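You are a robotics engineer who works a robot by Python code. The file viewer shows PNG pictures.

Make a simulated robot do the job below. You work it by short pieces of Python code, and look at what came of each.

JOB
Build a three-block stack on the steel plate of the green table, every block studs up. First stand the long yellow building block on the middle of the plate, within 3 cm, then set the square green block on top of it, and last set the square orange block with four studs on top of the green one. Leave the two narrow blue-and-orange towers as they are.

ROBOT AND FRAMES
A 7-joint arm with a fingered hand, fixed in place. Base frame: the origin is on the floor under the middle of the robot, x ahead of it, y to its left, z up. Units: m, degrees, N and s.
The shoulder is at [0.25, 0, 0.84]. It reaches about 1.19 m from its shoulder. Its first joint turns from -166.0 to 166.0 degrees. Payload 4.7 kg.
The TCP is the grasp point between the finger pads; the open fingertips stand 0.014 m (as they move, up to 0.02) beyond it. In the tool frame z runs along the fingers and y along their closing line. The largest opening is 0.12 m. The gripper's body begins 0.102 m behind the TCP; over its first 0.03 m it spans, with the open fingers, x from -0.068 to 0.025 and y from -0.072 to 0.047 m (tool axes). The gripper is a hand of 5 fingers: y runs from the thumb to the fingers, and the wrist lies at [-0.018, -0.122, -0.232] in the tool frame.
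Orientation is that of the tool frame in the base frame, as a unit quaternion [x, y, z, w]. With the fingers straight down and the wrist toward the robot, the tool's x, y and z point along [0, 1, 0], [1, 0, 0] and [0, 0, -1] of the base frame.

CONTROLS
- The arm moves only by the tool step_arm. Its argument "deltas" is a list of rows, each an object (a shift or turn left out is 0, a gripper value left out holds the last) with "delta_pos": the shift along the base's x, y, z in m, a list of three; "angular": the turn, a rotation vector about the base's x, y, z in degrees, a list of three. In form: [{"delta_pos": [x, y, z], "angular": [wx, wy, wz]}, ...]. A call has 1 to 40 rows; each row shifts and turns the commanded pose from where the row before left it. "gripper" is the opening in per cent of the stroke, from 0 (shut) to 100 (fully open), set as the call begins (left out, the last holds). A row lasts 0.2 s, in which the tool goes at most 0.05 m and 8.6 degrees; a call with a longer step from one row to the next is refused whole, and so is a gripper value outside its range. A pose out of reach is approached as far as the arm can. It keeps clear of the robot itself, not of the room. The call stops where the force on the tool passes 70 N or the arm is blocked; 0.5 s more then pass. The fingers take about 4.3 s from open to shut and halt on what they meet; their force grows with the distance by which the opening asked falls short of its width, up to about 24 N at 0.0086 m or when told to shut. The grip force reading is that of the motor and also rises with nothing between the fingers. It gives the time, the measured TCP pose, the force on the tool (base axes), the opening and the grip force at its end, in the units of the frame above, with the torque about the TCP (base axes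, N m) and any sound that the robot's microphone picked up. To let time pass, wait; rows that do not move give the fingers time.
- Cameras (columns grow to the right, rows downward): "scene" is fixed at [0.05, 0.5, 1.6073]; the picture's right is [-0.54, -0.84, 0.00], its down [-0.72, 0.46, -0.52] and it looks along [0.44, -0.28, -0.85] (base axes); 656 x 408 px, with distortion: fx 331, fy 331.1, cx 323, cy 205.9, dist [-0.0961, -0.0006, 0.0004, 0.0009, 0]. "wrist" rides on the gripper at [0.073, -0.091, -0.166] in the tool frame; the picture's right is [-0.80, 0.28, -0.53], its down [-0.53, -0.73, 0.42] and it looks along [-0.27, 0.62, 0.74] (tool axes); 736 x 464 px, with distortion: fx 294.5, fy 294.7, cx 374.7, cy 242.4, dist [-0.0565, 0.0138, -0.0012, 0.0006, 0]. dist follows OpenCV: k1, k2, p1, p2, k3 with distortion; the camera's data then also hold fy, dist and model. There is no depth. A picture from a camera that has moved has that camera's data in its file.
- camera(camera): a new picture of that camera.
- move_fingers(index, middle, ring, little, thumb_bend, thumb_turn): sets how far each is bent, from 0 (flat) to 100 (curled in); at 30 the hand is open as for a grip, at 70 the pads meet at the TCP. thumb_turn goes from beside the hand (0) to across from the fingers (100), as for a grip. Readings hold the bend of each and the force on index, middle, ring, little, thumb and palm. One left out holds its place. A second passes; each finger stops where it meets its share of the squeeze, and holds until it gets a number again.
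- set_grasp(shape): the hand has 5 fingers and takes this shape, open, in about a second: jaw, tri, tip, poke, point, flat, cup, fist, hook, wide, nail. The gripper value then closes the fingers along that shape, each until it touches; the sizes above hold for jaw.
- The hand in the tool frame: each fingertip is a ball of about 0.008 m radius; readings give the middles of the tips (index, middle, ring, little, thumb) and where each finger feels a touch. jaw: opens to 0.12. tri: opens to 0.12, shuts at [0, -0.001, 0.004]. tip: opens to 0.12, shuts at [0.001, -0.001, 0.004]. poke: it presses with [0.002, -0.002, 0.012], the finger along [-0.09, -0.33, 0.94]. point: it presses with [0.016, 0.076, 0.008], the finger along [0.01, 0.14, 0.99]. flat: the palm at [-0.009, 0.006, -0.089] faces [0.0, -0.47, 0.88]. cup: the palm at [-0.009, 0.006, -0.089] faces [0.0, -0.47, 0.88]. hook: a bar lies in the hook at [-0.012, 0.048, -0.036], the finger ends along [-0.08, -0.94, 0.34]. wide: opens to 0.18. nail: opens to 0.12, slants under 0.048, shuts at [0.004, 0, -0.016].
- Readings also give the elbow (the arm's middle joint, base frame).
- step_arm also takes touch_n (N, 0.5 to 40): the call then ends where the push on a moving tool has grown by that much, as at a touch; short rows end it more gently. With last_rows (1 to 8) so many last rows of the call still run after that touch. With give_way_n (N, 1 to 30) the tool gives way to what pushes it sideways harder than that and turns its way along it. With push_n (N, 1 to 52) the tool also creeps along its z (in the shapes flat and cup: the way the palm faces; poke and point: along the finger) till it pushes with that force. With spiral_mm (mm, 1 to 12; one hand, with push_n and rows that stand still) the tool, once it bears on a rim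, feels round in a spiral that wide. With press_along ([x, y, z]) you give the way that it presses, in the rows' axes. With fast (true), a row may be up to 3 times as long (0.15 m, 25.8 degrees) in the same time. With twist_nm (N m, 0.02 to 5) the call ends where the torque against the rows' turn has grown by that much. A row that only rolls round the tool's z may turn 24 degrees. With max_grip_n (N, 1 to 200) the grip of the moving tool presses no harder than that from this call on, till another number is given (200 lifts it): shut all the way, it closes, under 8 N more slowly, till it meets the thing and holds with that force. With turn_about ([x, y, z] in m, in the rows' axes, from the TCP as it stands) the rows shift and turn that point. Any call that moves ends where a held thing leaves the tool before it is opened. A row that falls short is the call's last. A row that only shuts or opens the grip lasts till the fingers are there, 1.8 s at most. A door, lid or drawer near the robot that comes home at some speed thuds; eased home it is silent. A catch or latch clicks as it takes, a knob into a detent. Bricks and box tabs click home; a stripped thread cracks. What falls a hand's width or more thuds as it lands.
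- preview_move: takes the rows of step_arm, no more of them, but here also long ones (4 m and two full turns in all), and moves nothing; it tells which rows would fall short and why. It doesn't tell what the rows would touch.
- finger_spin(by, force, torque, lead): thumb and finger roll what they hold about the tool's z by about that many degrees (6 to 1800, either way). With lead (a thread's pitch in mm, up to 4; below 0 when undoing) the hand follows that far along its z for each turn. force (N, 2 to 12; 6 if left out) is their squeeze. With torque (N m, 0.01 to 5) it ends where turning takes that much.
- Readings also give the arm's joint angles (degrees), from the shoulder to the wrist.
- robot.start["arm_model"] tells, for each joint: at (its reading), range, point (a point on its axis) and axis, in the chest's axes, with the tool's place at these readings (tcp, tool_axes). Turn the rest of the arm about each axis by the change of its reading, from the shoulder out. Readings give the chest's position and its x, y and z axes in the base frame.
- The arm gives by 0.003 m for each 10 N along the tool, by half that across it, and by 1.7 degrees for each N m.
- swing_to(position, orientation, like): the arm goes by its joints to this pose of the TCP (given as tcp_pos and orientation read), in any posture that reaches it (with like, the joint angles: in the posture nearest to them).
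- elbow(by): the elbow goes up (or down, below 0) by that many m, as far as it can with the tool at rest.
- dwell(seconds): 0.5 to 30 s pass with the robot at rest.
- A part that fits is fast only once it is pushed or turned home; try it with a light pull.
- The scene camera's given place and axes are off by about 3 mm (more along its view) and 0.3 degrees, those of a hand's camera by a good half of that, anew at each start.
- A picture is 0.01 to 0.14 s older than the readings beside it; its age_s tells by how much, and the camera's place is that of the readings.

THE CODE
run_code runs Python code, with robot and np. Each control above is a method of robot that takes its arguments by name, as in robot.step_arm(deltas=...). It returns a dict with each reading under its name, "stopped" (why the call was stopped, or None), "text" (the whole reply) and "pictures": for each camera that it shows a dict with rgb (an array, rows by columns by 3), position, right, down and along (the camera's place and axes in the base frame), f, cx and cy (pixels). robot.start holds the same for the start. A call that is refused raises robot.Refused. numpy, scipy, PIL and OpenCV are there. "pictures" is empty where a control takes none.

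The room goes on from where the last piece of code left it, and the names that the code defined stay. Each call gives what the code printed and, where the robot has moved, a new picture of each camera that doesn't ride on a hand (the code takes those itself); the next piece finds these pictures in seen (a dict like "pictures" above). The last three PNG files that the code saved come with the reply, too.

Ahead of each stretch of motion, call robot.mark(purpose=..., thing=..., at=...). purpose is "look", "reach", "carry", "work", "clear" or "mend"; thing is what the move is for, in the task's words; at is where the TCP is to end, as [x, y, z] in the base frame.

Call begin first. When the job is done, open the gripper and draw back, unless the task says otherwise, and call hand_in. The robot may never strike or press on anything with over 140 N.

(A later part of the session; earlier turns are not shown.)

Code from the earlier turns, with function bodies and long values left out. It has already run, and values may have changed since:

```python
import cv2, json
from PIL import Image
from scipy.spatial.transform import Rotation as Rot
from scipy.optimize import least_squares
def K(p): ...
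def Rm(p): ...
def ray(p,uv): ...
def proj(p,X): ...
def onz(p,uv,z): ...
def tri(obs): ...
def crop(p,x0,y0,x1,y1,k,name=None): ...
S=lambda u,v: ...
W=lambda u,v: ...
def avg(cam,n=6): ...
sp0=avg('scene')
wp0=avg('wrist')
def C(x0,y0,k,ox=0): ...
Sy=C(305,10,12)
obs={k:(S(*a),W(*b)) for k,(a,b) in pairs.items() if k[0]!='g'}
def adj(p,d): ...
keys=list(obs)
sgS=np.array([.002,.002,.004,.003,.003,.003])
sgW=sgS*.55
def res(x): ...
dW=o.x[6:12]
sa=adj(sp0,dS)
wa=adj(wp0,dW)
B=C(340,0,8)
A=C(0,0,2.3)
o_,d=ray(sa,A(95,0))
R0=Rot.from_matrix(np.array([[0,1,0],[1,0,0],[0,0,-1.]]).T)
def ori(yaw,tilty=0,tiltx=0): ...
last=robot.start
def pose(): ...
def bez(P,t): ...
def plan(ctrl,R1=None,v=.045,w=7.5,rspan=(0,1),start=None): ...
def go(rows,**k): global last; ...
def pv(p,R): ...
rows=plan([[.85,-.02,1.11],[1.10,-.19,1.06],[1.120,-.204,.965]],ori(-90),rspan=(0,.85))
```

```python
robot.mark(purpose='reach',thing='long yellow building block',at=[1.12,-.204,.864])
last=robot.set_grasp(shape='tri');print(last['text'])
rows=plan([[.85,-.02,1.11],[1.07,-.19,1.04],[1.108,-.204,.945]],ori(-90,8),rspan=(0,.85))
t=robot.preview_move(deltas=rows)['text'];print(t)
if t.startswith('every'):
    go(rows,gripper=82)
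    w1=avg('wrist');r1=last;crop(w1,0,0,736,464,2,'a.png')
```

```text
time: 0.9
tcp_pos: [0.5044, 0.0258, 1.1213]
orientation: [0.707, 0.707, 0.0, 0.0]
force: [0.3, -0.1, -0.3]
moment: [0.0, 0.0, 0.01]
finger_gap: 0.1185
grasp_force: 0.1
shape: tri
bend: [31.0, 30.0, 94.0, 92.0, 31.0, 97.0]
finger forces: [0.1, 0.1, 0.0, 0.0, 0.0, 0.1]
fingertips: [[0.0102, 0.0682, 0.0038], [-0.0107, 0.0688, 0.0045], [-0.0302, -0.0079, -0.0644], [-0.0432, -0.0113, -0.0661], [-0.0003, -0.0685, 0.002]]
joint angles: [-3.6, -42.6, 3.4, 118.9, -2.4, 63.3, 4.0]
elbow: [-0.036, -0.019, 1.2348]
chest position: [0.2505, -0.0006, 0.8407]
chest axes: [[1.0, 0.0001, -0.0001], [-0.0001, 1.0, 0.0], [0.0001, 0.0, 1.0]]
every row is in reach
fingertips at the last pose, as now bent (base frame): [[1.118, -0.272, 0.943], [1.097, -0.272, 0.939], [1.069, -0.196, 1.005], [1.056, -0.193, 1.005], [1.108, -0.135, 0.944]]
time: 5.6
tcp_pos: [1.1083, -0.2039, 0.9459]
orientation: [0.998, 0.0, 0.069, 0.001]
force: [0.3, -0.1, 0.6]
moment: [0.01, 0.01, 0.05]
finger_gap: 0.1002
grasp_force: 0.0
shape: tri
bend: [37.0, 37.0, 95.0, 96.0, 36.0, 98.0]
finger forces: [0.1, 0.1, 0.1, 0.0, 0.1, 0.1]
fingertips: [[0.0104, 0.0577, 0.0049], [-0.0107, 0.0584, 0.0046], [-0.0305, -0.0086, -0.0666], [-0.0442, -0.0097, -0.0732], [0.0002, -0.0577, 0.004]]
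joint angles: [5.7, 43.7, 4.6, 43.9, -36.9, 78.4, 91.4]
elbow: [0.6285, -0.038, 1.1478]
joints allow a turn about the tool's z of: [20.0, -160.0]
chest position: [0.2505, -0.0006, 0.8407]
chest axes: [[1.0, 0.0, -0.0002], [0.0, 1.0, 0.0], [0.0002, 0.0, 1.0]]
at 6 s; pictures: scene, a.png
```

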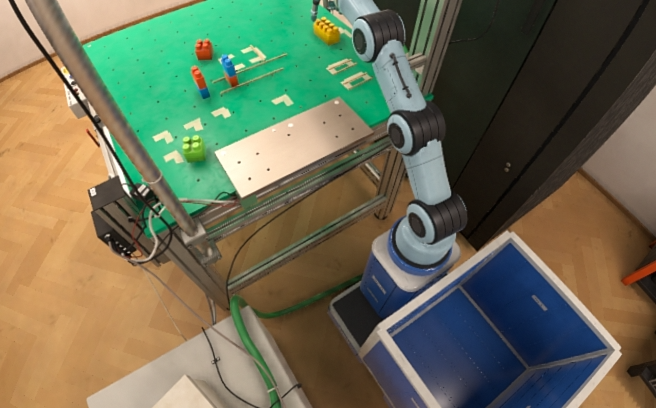

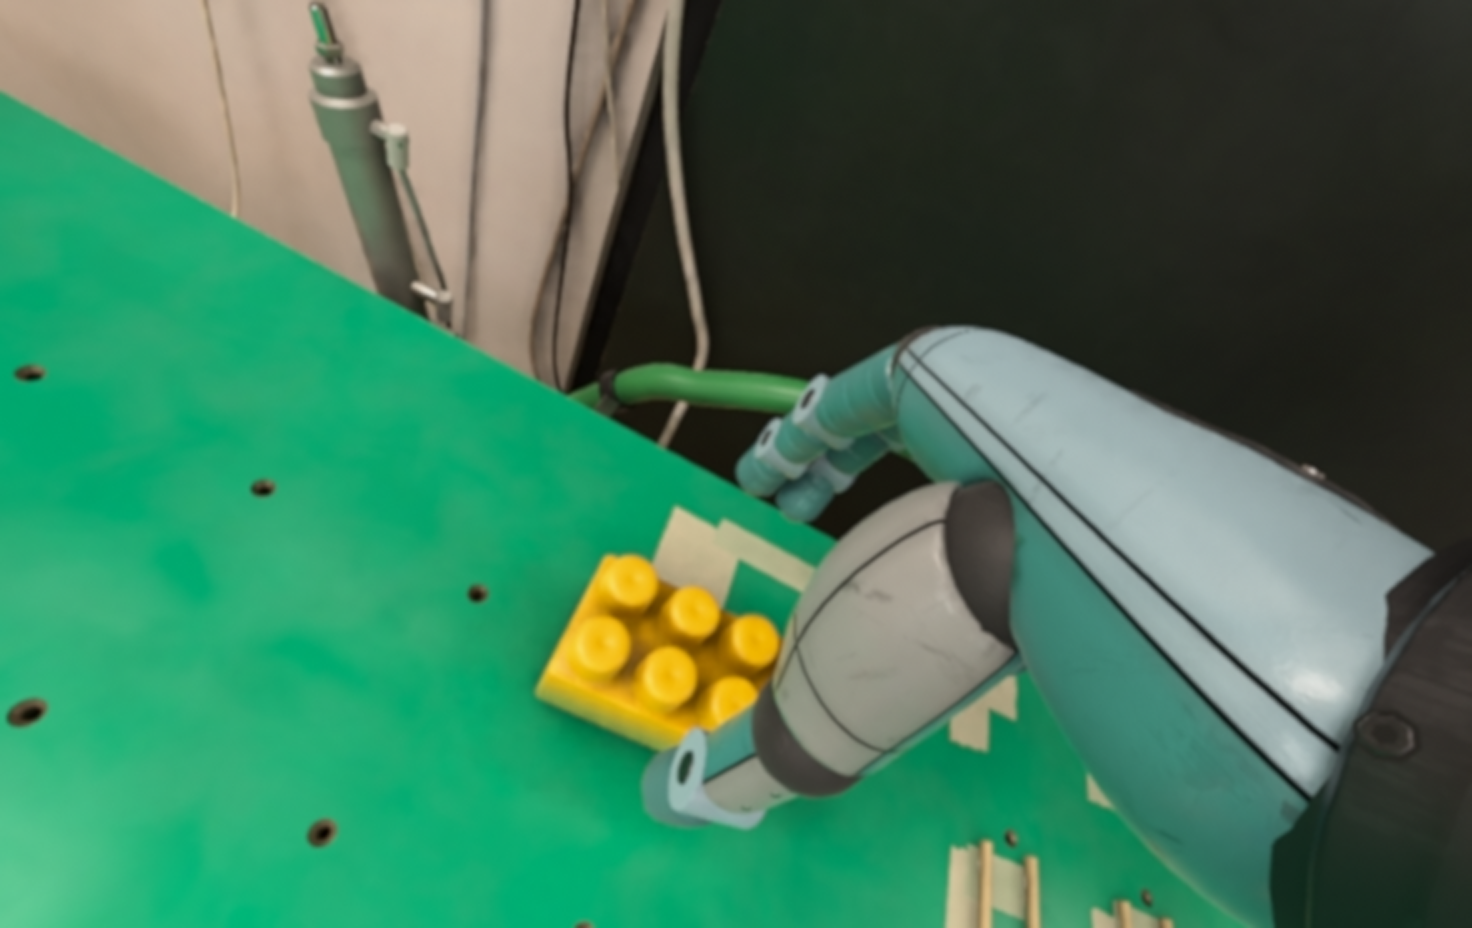

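```python
w1a=adj(w1,dW)
for uv in [(631,578),(693,610),(756,641),(602,642),(669,673),(735,702)]: print(onz(w1a,W(*uv),.899))
for uv in [(30,373),(262,488),(477,593),(27,712),(321,832)]: print('hole',onz(w1a,W(*uv),.841))
print(onz(w1a,W(535,694),.841),onz(w1a,W(660,752),.841))
G=dict(p=.0283,w=.0283,hb=.041,hs=.058,r=.0105)
def model(nx,G=G):
    a=G['w']+(nx-2)*G['p']/2;b=G['w'];L=[]
    cs=[(a,b),(-a,b),(-a,-b),(a,-b)]
    for z in (0,G['hb']): L.append(np.array([np.r_[np.array(cs[i])*(1-t)+np.array(cs[(i+1)%4])*t,z] for i in range(4) for t in np.linspace(0,1,8)]))
    for c in cs: L.append(np.array([[*c,0],[*c,G['hb']]]))
    th=np.linspace(0,2*np.pi,25)
    for i in range(nx):
        for j in range(2):
            L.append(np.c_[(i-(nx-1)/2)*G['p']+G['r']*np.cos(th),(j-.5)*G['p']+G['r']*np.sin(th),th*0+G['hs']])
    return L
def overlay(p,blocks,box,k,name=None):
    im=crop(p,*box,k).copy()
    for nx,c,R,col in blocks:
        for l in model(nx):
            uv=(proj(p,R.apply(l)+c)-box[:2]+.5)*k-.5
            cv2.polylines(im,[np.round(uv*16).astype(np.int32)],False,col,1,cv2.LINE_AA,4)
    if name:Image.fromarray(im).save(name)
    return im
Rz=lambda a:Rot.from_euler('z',a,degrees=True)
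overlay(w1a,[(4,np.array([1.118,-.204,.841]),Rz(0),(0,0,255))],(255,265,405,390),8,'a.png');crop(w1a,255,265,405,390,8,'b.png');
```

```text
[ 1.1431 -0.2208  0.899 ]
[ 1.1145 -0.2202  0.899 ]
[ 1.0846 -0.2202  0.899 ]
[ 1.1424 -0.192   0.899 ]
[ 1.1142 -0.1922  0.899 ]
[ 1.0855 -0.1928  0.899 ]
hole [ 1.4024 -0.2081  0.841 ]
hole [ 1.3012 -0.2078  0.841 ]
hole [ 1.1994 -0.208   0.841 ]
hole [ 1.301  -0.1061  0.841 ]
hole [ 1.1995 -0.1058  0.841 ]
[ 1.155  -0.1789  0.841 ] [ 1.0935 -0.1781  0.841 ]
at 6 s; pictures: a.png, b.png
```

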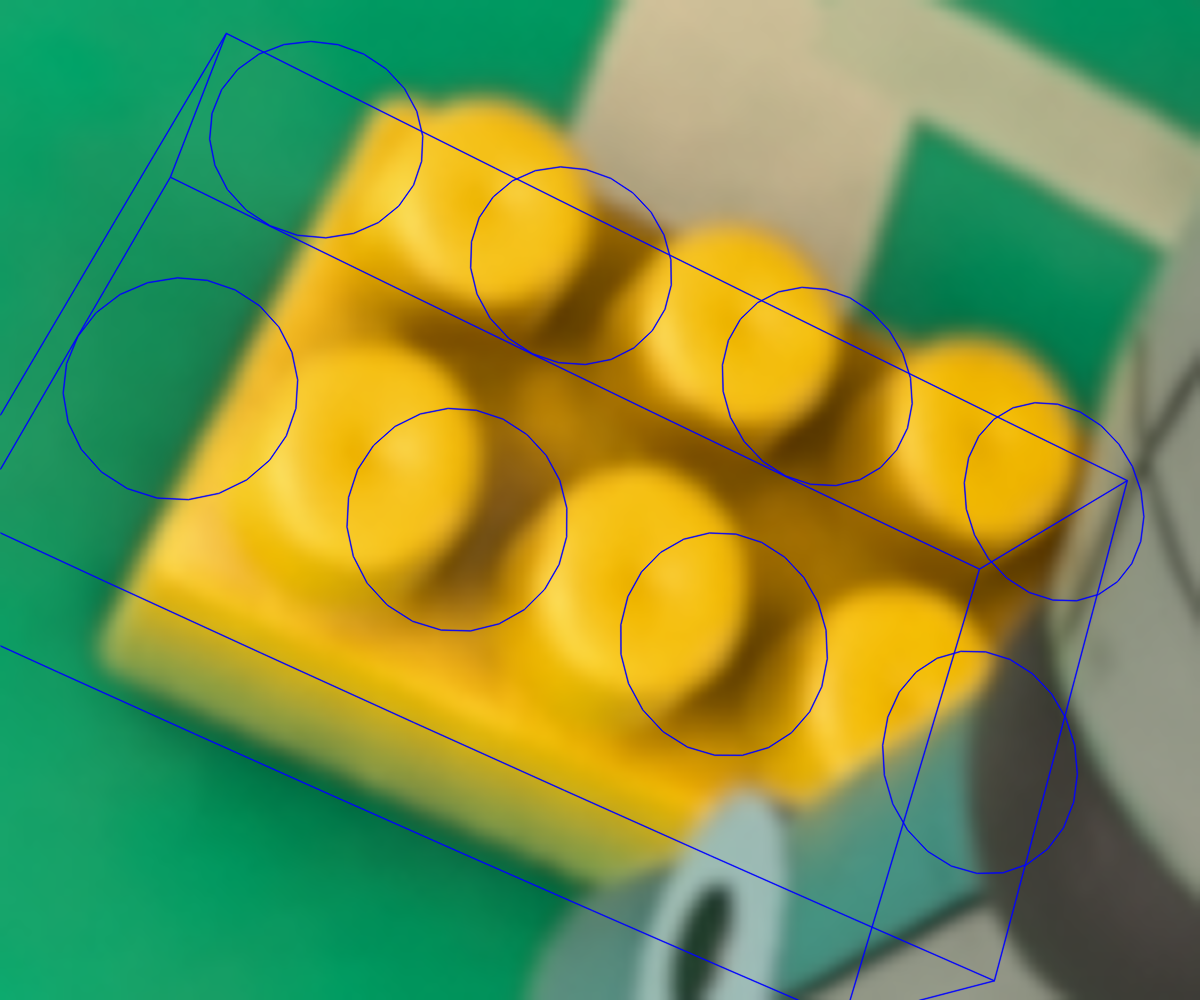

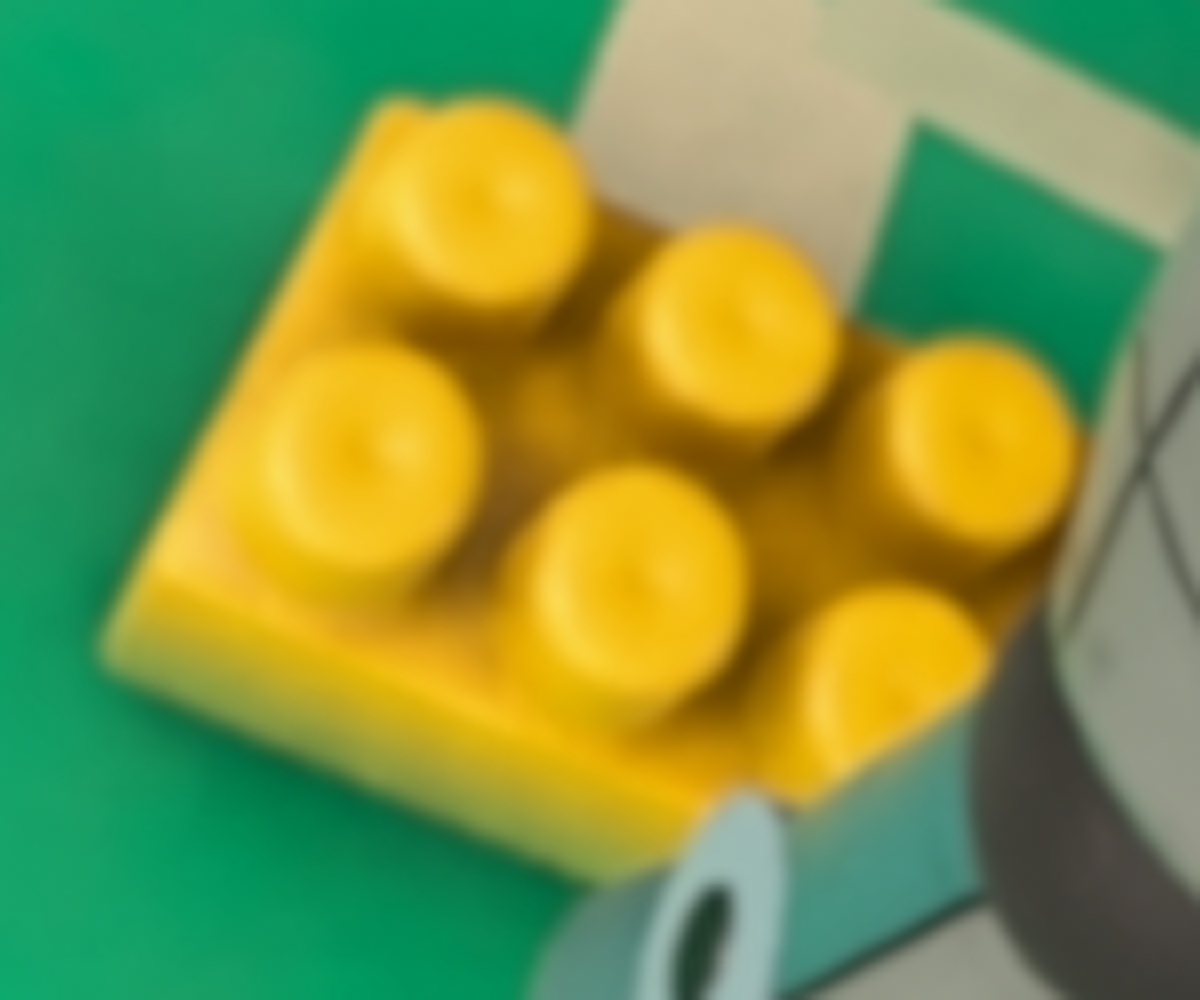

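```python
def dark(p,uv,rad=4,sig=1.0):
    g=p['rgb'][:,:,1].astype(np.float32)
    d=cv2.GaussianBlur(g,(0,0),sig*3)-cv2.GaussianBlur(g,(0,0),sig)
    u,v=int(round(uv[0])),int(round(uv[1]));H,Wd=g.shape
    if not(rad+2<=u<Wd-rad-2 and rad+2<=v<H-rad-2):return None
    s=d[v-rad:v+rad+1,u-rad:u+rad+1];j,i=np.unravel_index(s.argmax(),s.shape);u+=i-rad;v+=j-rad
    du=.5*(d[v,u-1]-d[v,u+1])/(d[v,u-1]-2*d[v,u]+d[v,u+1]);dv=.5*(d[v-1,u]-d[v+1,u])/(d[v-1,u]-2*d[v,u]+d[v+1,u])
    return np.array([u+du,v+dv]),d[v,u]
def greenring(p,uv,r):
    th=np.linspace(0,6.28,16);H,Wd=p['rgb'].shape[:2]
    c=p['rgb'][np.clip(np.round(uv[1]+r*np.sin(th)).astype(int),0,H-1),np.clip(np.round(uv[0]+r*np.cos(th)).astype(int),0,Wd-1)].astype(int)
    return np.all((c[:,1]>c[:,0]+40)&(c[:,1]>c[:,2]+25)&(c[:,2]>c[:,0])) and np.ptp(c[:,1])<35
def holes(pa,x0,y0,pit,z,rad=4,rot=0):
    out={}
    for i in range(-1,9):
        for j in range(-5,5):
            X=np.array([x0,y0,z])+Rz(rot).apply([i*pit,j*pit,0]);c=Rm(pa)@(X-pa['position'])
            if c[2]<=0 or np.hypot(c[0],c[1])/c[2]>1.6:continue
            sig=max(1,.0025*pa['f']/c[2]);r=dark(pa,proj(pa,X)[0],rad,sig)
            if r and r[1]>3.5 and greenring(pa,r[0],sig*3.5):out[(i,j)]=r[0]
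    return out
views=[dict(p=sp0,cam='s',h=holes(sa,.81,.1998,.1012,.841,3),pts={k:obs[k][0] for k in keys if k[0]!='t'}),
       dict(p=wp0,cam='w',h=holes(wa,.81,.1998,.1012,.841,3),pts={k:obs[k][1] for k in keys if k[0]!='t'}),
       dict(p=w1,cam='w',h=holes(w1a,1.1995-.4064,.199,.1016,.841,5),pts={})]
Y1=C(255,265,8)
for n,a,b in zip(range(6),[(222,100),(270,138),(318,177),(150,122),(200,162),(245,200)],[(490,200),(738,326),(980,444),(367,455),(638,580),(900,700)]):
    views[0]['pts']['y%d'%n]=Sy(*a);views[2]['pts']['y%d'%n]=Y1(*b)
for v in views[:2]:
    for k in v['pts']:
        if k[0]=='h':v['pts'][k]=dark(v['p'],v['pts'][k],2,1.2)[0]
print([len(v['h']) for v in views])
def bundle(views,pe=(.0005,.001)):
    ks=sorted({k for v in views for k in v['pts'] if sum(k in u['pts'] for u in views)>1})
    X0=np.array([tri([(v['p'],v['pts'][k]) for v in views if k in v['pts']])[0] for k in ks]);nv=len(views)
    def cams(x): return [adj(v['p'],x[:6]) if v['cam']=='s' else adj(v['p'],x[6:12]+x[18+6*i:24+6*i]) for i,v in enumerate(views)]
    def res(x,show=False):
        X=dict(zip(ks,x[18+6*nv:].reshape(-1,3)));r=[x[:6]/sgS,x[6:12]/sgW,(x[18:18+6*nv].reshape(-1,6)/np.repeat(pe,3)).ravel()]
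        for v,c in zip(views,cams(x)):
            P=[np.array([x[12],x[13],x[14]])+Rot.from_euler('z',x[16]).apply([i*x[15],j*x[15],0]) for i,j in v['h']]+[X[k] for k in v['pts'] if k in X]
            U=list(v['h'].values())+[v['pts'][k] for k in v['pts'] if k in X]
            sg=np.array([.2]*len(v['h'])+[.2 if k[0]=='h' else .5 for k in v['pts'] if k in X])
            e=proj(c,P)-U;r.append((e/sg[:,None]).ravel())
            if show:print(v['cam'],len(e),'median',np.median(np.linalg.norm(e,axis=1)),'max',np.abs(e).max())
        r.append([(X[k][2]-x[17])/.0003 for k in ks if k[0] in 'ch'])
        return np.concatenate(r)
    o=least_squares(res,np.r_[np.zeros(12),.805,.2,.843,.1005,0,.855,np.zeros(6*nv),X0.ravel()],loss='soft_l1',f_scale=2,x_scale=.001)
    res(o.x,True);print(o.cost,'dS',o.x[:6],'dW',o.x[6:12],'grid',o.x[12:18]);print(o.x[18:18+6*nv].reshape(-1,6))
    return o.x,cams(o.x),dict(zip(ks,o.x[18+6*nv:].reshape(-1,3)))
bx,bc,BX=bundle(views)
for k in BX:print(k,BX[k])
p,R=pose();print(R.inv().apply(w1['position']-p),R.inv().apply(Rm(w1)))
```

```text
[54, 46, 7]
s 82 median 0.13223687974105908 max 3.414463504510593
w 68 median 0.17391544977612713 max 68.65394823557159
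w 13 median 0.1798234022697514 max 3869.9628578160946
39579.19886785719 dS [ 0.0008 -0.001  -0.0001 -0.0041  0.0071  0.0004] dW [-0.0003  0.0013 -0.0028 -0.0015 -0.0032  0.0029] grid [ 0.8009  0.199   0.8478  0.0998 -0.0024  0.8602]
[[-0.     -0.      0.     -0.      0.     -0.    ]
 [ 0.0001  0.0001 -0.      0.0001 -0.0001  0.0026]
 [-0.0001  0.0001 -0.0001 -0.0006 -0.0008 -0.0009]]
c1 [0.7632 0.4188 0.8603]
c2 [ 0.7612 -0.0289  0.8603]
c3 [ 0.5694 -0.0289  0.8602]
c4 [0.5721 0.4194 0.8602]
gA [0.787  0.4853 0.905 ]
gB [0.8123 0.4747 0.9053]
gC [0.7764 0.4599 0.9046]
gD [0.8015 0.4488 0.9056]
gb [0.76   0.4535 0.8474]
h1 [0.6858 0.3739 0.8603]
h2 [0.6857 0.3143 0.8603]
h3 [0.616  0.3738 0.8603]
h4 [0.6159 0.3142 0.8602]
h5 [0.7006 0.1994 0.8602]
h6 [0.6853 0.0795 0.8602]
h7 [0.6851 0.0196 0.8603]
h8 [0.6153 0.0798 0.8602]
h9 [0.6151 0.0199 0.8603]
oA [1.2444 0.2764 0.9062]
oB [1.2703 0.2626 0.9051]
oC [1.2322 0.2525 0.9055]
oD [1.2596 0.2387 0.9037]
y0 [ 1.1433 -0.2135  0.9056]
y1 [ 1.1154 -0.2135  0.9048]
y2 [ 1.0873 -0.2137  0.9043]
y3 [ 1.1434 -0.1852  0.906 ]
y4 [ 1.1154 -0.1859  0.9045]
y5 [ 1.0874 -0.1859  0.9048]
[ 0.0721 -0.0899 -0.1648] [[-0.8028  0.281  -0.5257]
 [-0.5337 -0.732   0.4235]
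 [-0.2659  0.6205  0.7378]]
at 6 s; pictures: none, as the robot has not moved
```

```python
_dark=dark
def dark(p,uv,rad=4,sig=1.0):
    r=_dark(p,uv,rad,sig)
    return r if r and np.abs(r[0]-uv).max()<rad else None
def rehole(v,c,rad=2): v['h']=holes(c,bx[12],bx[13],bx[15],bx[14],rad,np.degrees(bx[16]))
for v,c in zip(views,bc): rehole(v,c)
bx,bc,BX=bundle(views);dS=bx[:6];dW=bx[6:12]
for k in BX:
    if k[0] in 'cgoy':print(k,BX[k])
G.update(p=.028,w=.028,hb=.040,hs=.0575,r=.0105)
overlay(bc[2],[(4,np.array([1.1013,-.1997,bx[14]]),Rz(0),(0,0,255))],(255,265,405,390),8,'a.png');
```

```text
s 82 median 0.1289332286766292 max 1.0136138333652127
w 67 median 0.16725665868550663 max 0.34987119521696286
w 12 median 0.08509833949914085 max 0.6118488779376321
73.18020417884046 dS [ 0.0009 -0.0011 -0.0001 -0.0041  0.0071  0.0004] dW [-0.0002  0.0014 -0.0027 -0.0015 -0.0031  0.0031] grid [ 0.8008  0.1989  0.8479  0.0998 -0.0024  0.8603]
[[-0.     -0.     -0.     -0.      0.     -0.    ]
 [ 0.0001  0.0001 -0.0001  0.0001 -0.0001  0.0023]
 [-0.0001  0.0002 -0.0001 -0.0006 -0.0008 -0.0007]]
c1 [0.7631 0.4186 0.8603]
c2 [ 0.7611 -0.029   0.8603]
c3 [ 0.5694 -0.029   0.8603]
c4 [0.572  0.4193 0.8603]
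gA [0.7869 0.4851 0.905 ]
gB [0.8123 0.4745 0.9054]
gC [0.7763 0.4598 0.9047]
gD [0.8014 0.4487 0.9057]
gb [0.76   0.4533 0.8475]
oA [1.2443 0.2762 0.9063]
oB [1.2701 0.2625 0.9052]
oC [1.232  0.2524 0.9056]
oD [1.2594 0.2385 0.9038]
y0 [ 1.1432 -0.2134  0.9056]
y1 [ 1.1153 -0.2134  0.9048]
y2 [ 1.0872 -0.2137  0.9043]
y3 [ 1.1433 -0.1851  0.906 ]
y4 [ 1.1153 -0.1859  0.9045]
y5 [ 1.0874 -0.1859  0.9048]
at 6 s; pictures: a.png
```

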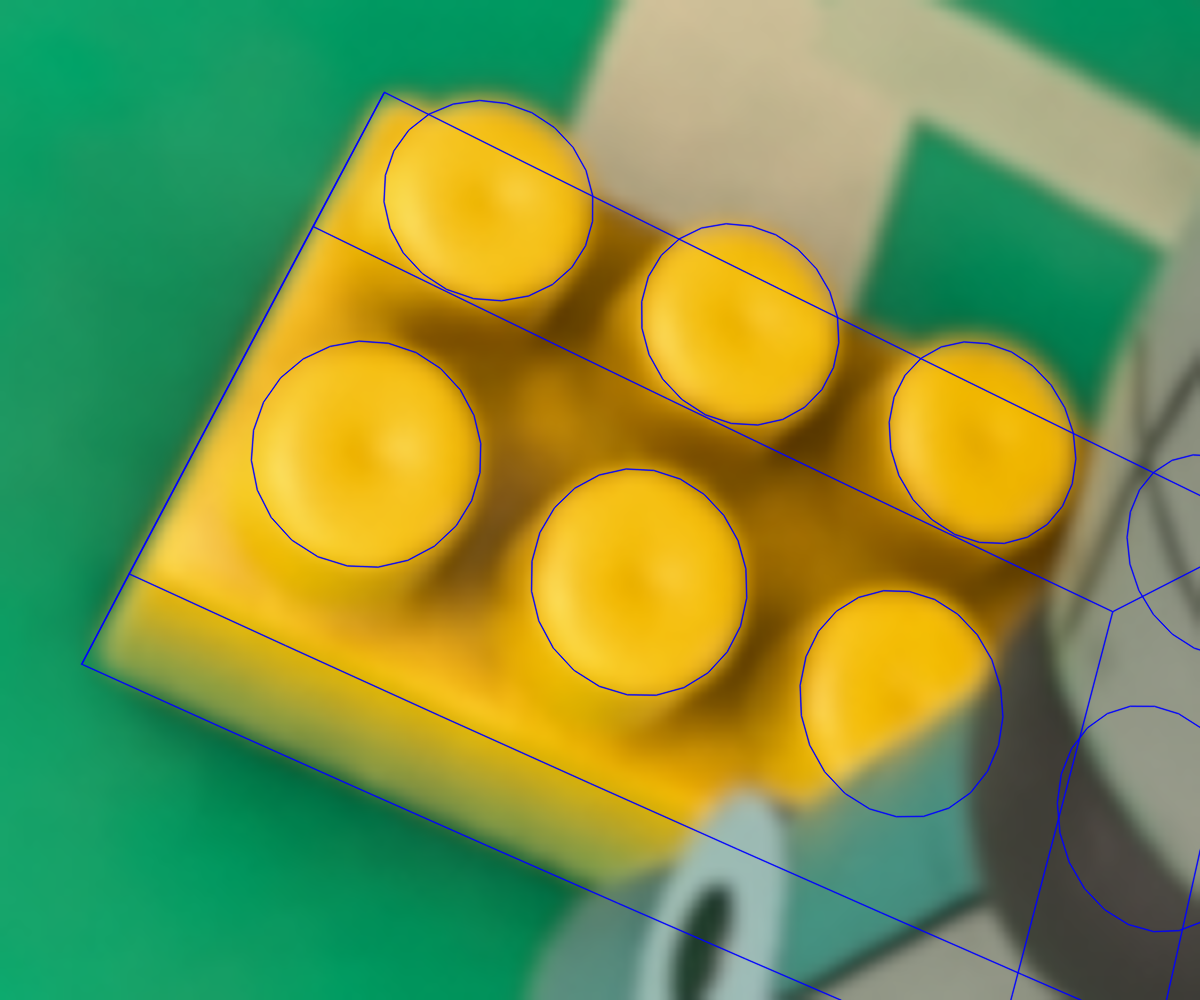

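```python
robot.mark(purpose='reach',thing='long yellow building block',at=[1.101,-.1997,.876])
go(plan([[1.101,-.1997,.92],[1.101,-.1997,.876]],ori(-90,8),v=.02),gripper=62)
if not last['stopped']:
    go([{}],gripper=0,max_grip_n=16)
w2=avg('wrist');r2=last
overlay(adj(w2,dW),[(4,np.array([1.1013,-.1997,bx[14]]),Rz(0),(0,0,255))],(220,190,460,420),5,'a.png');
```

```text
time: 7.1
tcp_pos: [1.0993, -0.2008, 0.8808]
orientation: [0.998, 0.001, 0.069, 0.001]
force: [1.0, -0.9, 5.0]
moment: [-0.09, 0.24, 0.02]
finger_gap: 0.0737
grasp_force: 0.0
shape: tri
bend: [45.0, 45.0, 95.0, 96.0, 46.0, 99.0]
finger forces: [0.0, 0.0, 5.0, 0.1, 0.0, 0.0]
fingertips: [[0.0097, 0.0447, 0.0048], [-0.0109, 0.045, 0.0044], [-0.0301, -0.0073, -0.0661], [-0.044, -0.0101, -0.0738], [-0.0006, -0.0456, 0.0038]]
touch: [-, -, [-0.0361, 0.0224, -0.0335], -, -]
joint angles: [5.5, 40.2, 9.9, 51.4, -38.6, 71.3, 97.5]
elbow: [0.6223, -0.0363, 1.146]
joints allow a turn about the tool's z of: [30.0, -60.0]
chest position: [0.2504, -0.0006, 0.8407]
chest axes: [[1.0, 0.0, 0.0], [0.0, 1.0, 0.0], [0.0, 0.0, 1.0]]
time: 9.0
tcp_pos: [1.099, -0.2011, 0.8803]
orientation: [0.998, 0.002, 0.068, 0.002]
force: [0.3, -0.9, 4.1]
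mean force: [0.07, -0.71, 5.16]
moment: [-0.02, 0.22, 0.08]
finger_gap: 0.0489
grasp_force: 16.4
shape: tri
bend: [54.0, 54.0, 98.0, 100.0, 55.0, 100.0]
finger forces: [6.7, 7.2, 5.6, 0.0, 15.5, 0.0]
fingertips: [[0.0099, 0.0318, 0.005], [-0.01, 0.0315, 0.0049], [-0.029, -0.0075, -0.0723], [-0.0436, -0.008, -0.0787], [0.001, -0.0351, 0.0043]]
touch: [[0.0102, 0.0254, 0.0046], [-0.0106, 0.0255, 0.0052], [-0.0363, 0.0197, -0.0351], -, [0.0013, -0.0299, 0.004]]
joint angles: [5.5, 40.2, 9.9, 51.3, -38.6, 71.3, 97.3]
elbow: [0.62, -0.0349, 1.1511]
joints allow a turn about the tool's z of: [30.0, -60.0]
chest position: [0.2504, -0.0006, 0.8407]
chest axes: [[1.0, -0.0001, 0.0], [0.0001, 1.0, 0.0], [0.0, 0.0, 1.0]]
at 9 s; pictures: scene, a.png
```

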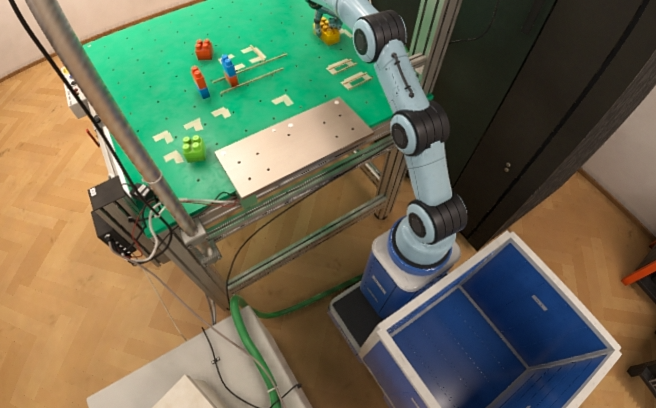

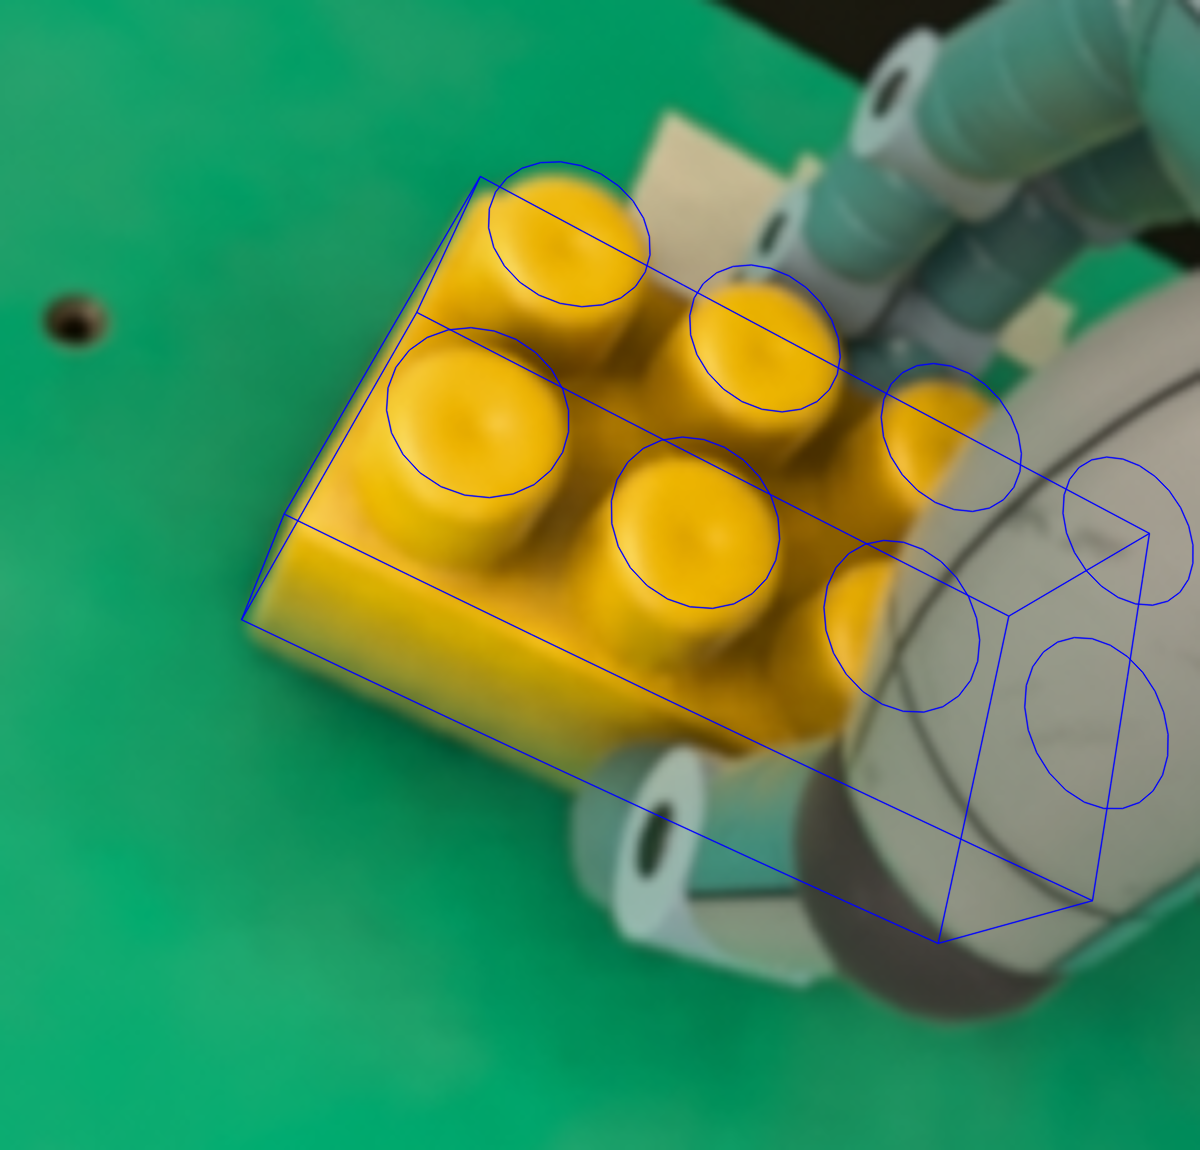

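```python
PM=np.mean([BX[k] for k in ('c1','c2','c3','c4')],0);print(PM)
robot.mark(purpose='carry',thing='long yellow building block',at=[float(PM[0]),float(PM[1]),.892])
rows=plan([[1.085,-.2,1.0],[.72,.14,1.02],[PM[0]+.002,PM[1],.96],[PM[0]+.002,PM[1],.905]],ori(0,8),rspan=(.12,.88),v=.04)
t=robot.preview_move(deltas=rows)['text'];print(len(rows),t)
if t.startswith('every'):
    go(rows)
    w3=avg('wrist');r3=last;s3=avg('scene')
    def T(r):return np.array(r['tcp_pos']),Rot.from_quat(r['orientation'])
    p2,R2=T(r2);p3,R3=T(r3)
    c=R3.apply(R2.inv().apply(np.array([1.1013,-.1987,bx[14]])-p2))+p3
    overlay(adj(w3,dW),[(4,c,R3*R2.inv(),(0,0,255))],(0,0,736,464),2,'a.png');print(c)
```

```text
[0.6664 0.195  0.8603]
22 every row is in reach
fingertips at the last pose, as now bent (base frame): [[0.702, 0.207, 0.897], [0.702, 0.187, 0.894], [0.662, 0.157, 0.968], [0.662, 0.143, 0.972], [0.634, 0.198, 0.897]]
time: 11.7
tcp_pos: [0.9392, -0.0587, 0.9711]
orientation: [0.961, 0.265, 0.069, -0.02]
force: [0.5, -0.2, 0.9]
moment: [0.04, -0.01, -0.05]
finger_gap: 0.0134
grasp_force: 0.0
shape: tri
bend: [65.0, 66.0, 95.0, 96.0, 66.0, 100.0]
finger forces: [0.0, 0.1, 0.0, 0.1, 0.1, 0.0]
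fingertips: [[0.0106, 0.0165, 0.0045], [-0.0096, 0.0145, 0.0046], [-0.0304, -0.0085, -0.0661], [-0.0428, -0.0091, -0.0728], [0.0008, -0.0149, 0.004]]
joint angles: [-1.9, 5.3, 18.0, 84.4, -36.5, 52.2, 81.6]
elbow: [0.4101, 0.0041, 1.289]
joints allow a turn about the tool's z of: [100.0, -40.0]
chest position: [0.2505, -0.0006, 0.8407]
chest axes: [[1.0, 0.0, -0.0001], [0.0, 1.0, 0.0], [0.0001, 0.0, 1.0]]
stopped in row 10: the held thing left the tool; the commanded pose is now the measured one
[ 0.9401 -0.0552  0.9387]
at 12 s; pictures: scene, a.png
```

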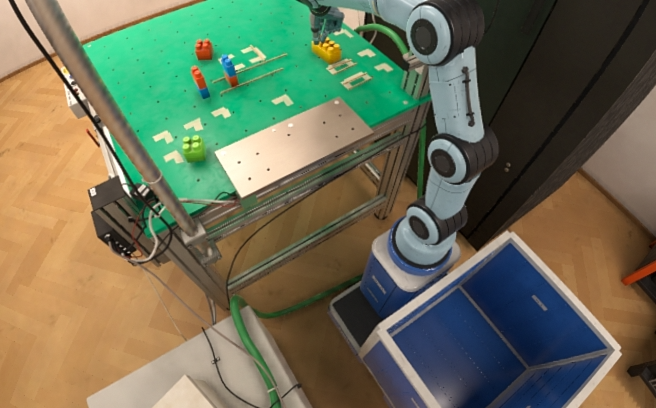

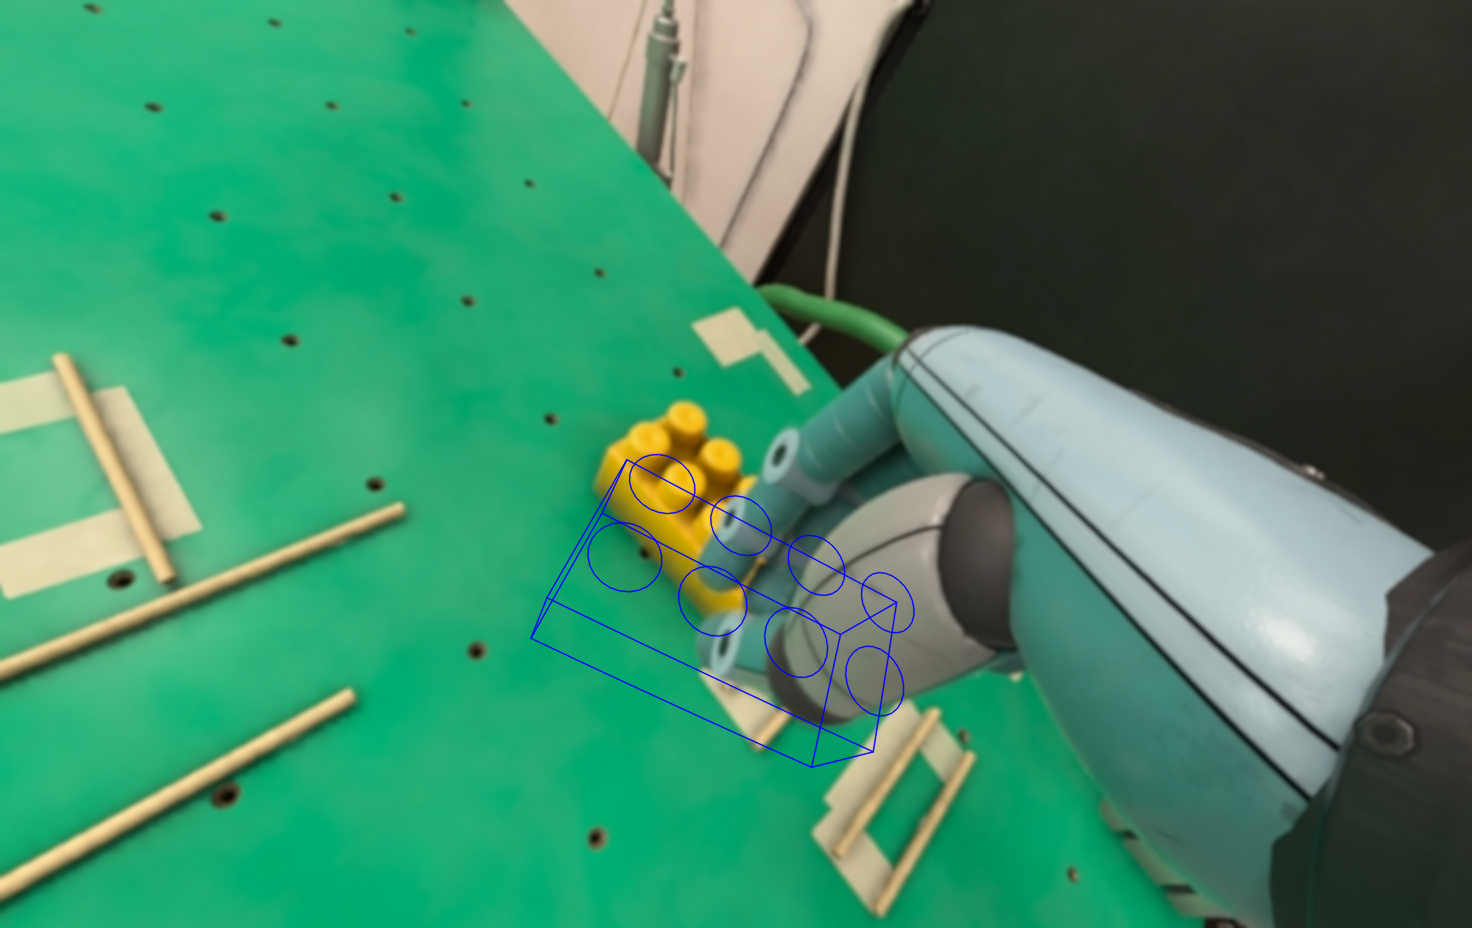

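```python
v=dict(p=w3,cam='w',pts={});rehole(v,adj(w3,dW),5);views.append(v)
v=dict(p=w2,cam='w',pts={});rehole(v,adj(w2,dW),5);views.append(v)
bx,bc,BX=bundle(views);dS=bx[:6];dW=bx[6:12]
crop(w3,280,185,410,325,8,'a.png');crop(s3,300,20,360,80,14,'b.png')
for uv in [(686,414),(721,452),(649,437),(683,477)]: print(onz(bc[3],W(*uv),bx[14]+.0575))
```

```text
s 82 median 0.12802992594003113 max 1.0166527148665239
w 67 median 0.16677704330181253 max 0.3638089385954686
w 12 median 0.07262028255636488 max 0.6085930718625718
w 17 median 0.15008225960485758 max 0.40659885417321107
w 3 median 0.1781753409232449 max 0.23471207893635437
89.9420793199329 dS [ 0.0013 -0.0021  0.0012 -0.004   0.0067 -0.0002] dW [ 0.0001  0.0014 -0.0019 -0.0012 -0.0034  0.0035] grid [ 0.8008  0.1987  0.8488  0.0996 -0.0016  0.8612]
[[ 0.      0.      0.      0.      0.      0.    ]
 [ 0.0002 -0.0002 -0.0003  0.0004 -0.0002  0.0015]
 [-0.      0.0005 -0.0014 -0.001  -0.0012 -0.0017]
 [ 0.0001  0.0006  0.0005  0.0006 -0.0006 -0.    ]
 [-0.0002 -0.0006  0.0007 -0.0005  0.001   0.0012]]
[ 1.0413 -0.1393  0.9063]
[ 1.0131 -0.1423  0.9063]
[ 1.0376 -0.1115  0.9063]
[ 1.0103 -0.1133  0.9063]
at 12 s; pictures: a.png, b.png
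```

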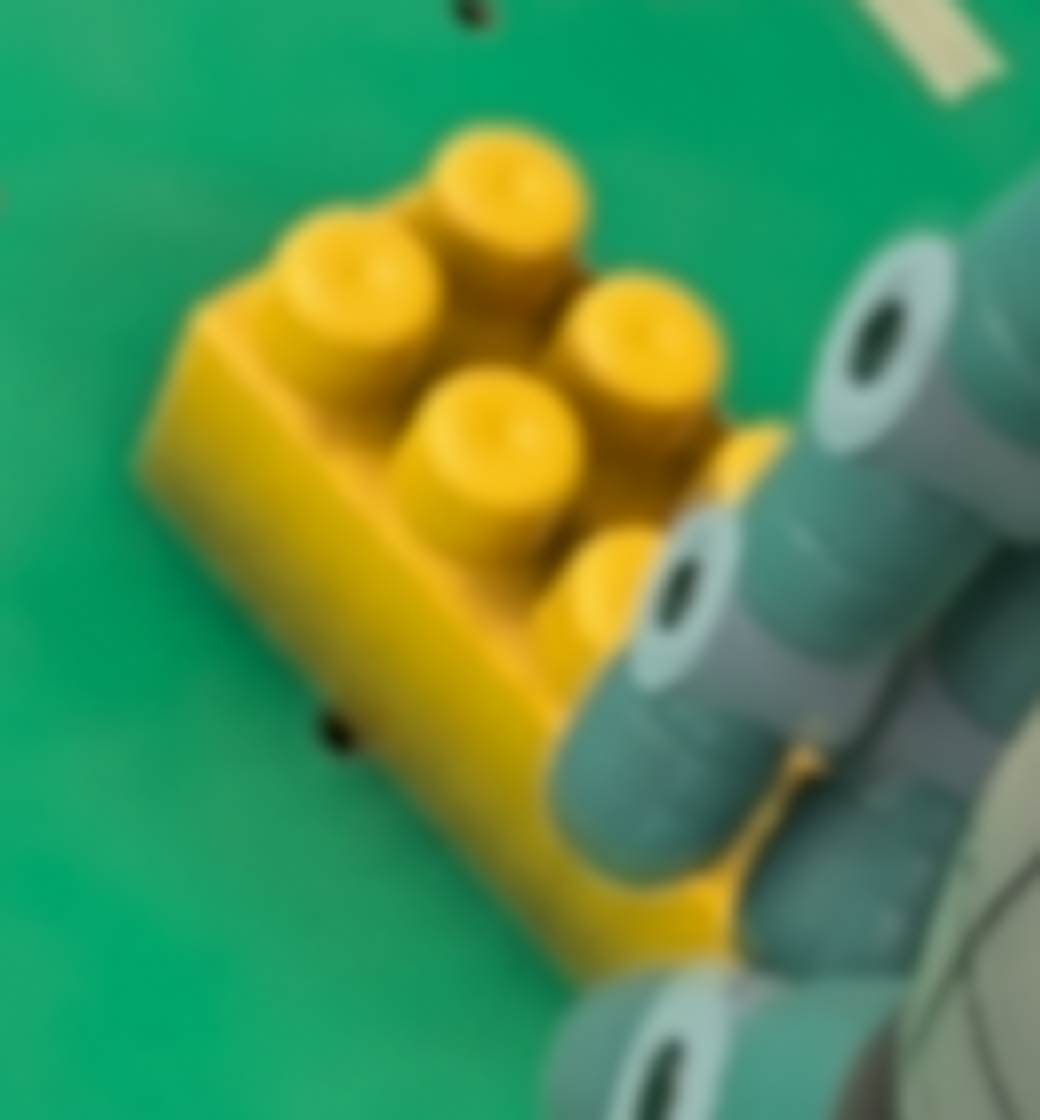

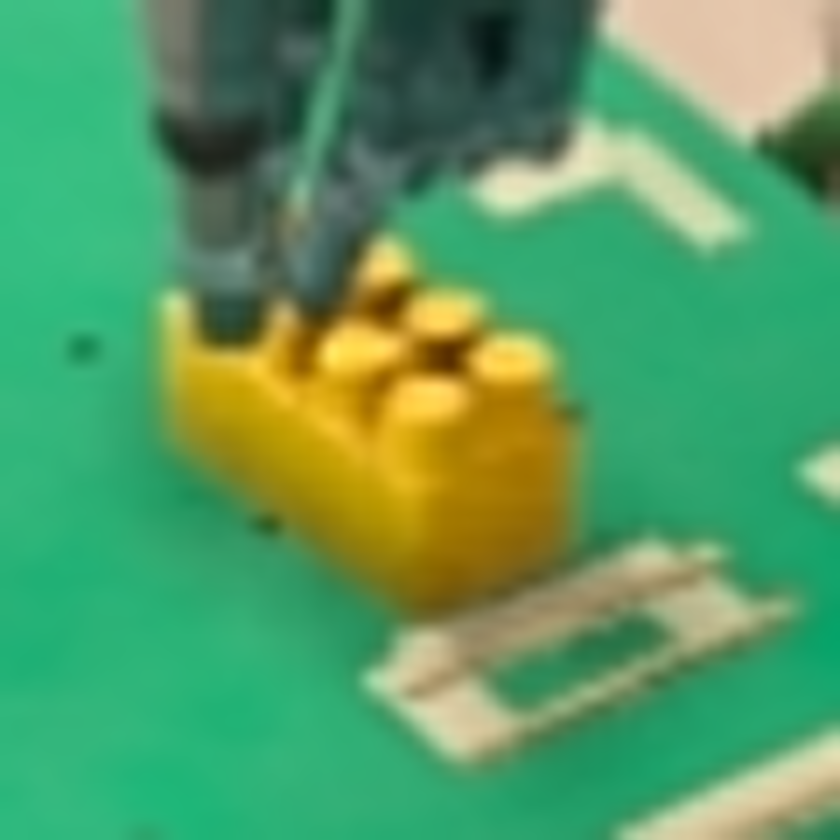

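```python
robot.mark(purpose='mend',thing='long yellow building block',at=[.998,-.1294,.875])
rows=plan([[.99,-.125,.975],[.999,-.1294,.932]],ori(-84,-6),v=.018)
t=robot.preview_move(deltas=rows)['text'];print(len(rows),t)
if t.startswith('every'):
    go(rows,gripper=66,max_grip_n=200)
    w4=avg('wrist');r4=last
    overlay(adj(w4,dW),[(4,np.array([.9978,-.1294,bx[14]]),Rz(6),(0,0,255))],(220,190,460,420),5,'a.png')
```

```text
9 every row is in reach
fingertips at the last pose, as now bent (base frame): [[1.01, -0.139, 0.926], [0.989, -0.14, 0.928], [0.975, -0.124, 1.001], [0.963, -0.125, 1.009], [0.997, -0.119, 0.928]]
time: 14.3
tcp_pos: [0.9988, -0.1304, 0.9321]
orientation: [0.997, 0.052, -0.053, 0.002]
force: [-0.5, 0.3, 1.0]
moment: [0.01, -0.02, -0.01]
finger_gap: 0.0768
grasp_force: 0.0
shape: tri
bend: [44.0, 44.0, 95.0, 96.0, 45.0, 99.0]
finger forces: [0.0, 0.0, 0.0, 0.0, 0.0, 0.1]
fingertips: [[0.0099, 0.0468, 0.0033], [-0.01, 0.0473, 0.0048], [-0.0304, -0.0085, -0.0661], [-0.0428, -0.0091, -0.0728], [0.0001, -0.0491, 0.0032]]
joint angles: [0.6, 29.2, 11.4, 60.9, -37.8, 81.8, 88.1]
elbow: [0.5643, -0.0002, 1.2101]
joints allow a turn about the tool's z of: [40.0, -180.0]
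chest position: [0.2505, -0.0006, 0.8407]
chest axes: [[1.0, 0.0, -0.0001], [0.0, 1.0, 0.0], [0.0001, 0.0, 1.0]]
at 14 s; pictures: scene, a.png
```

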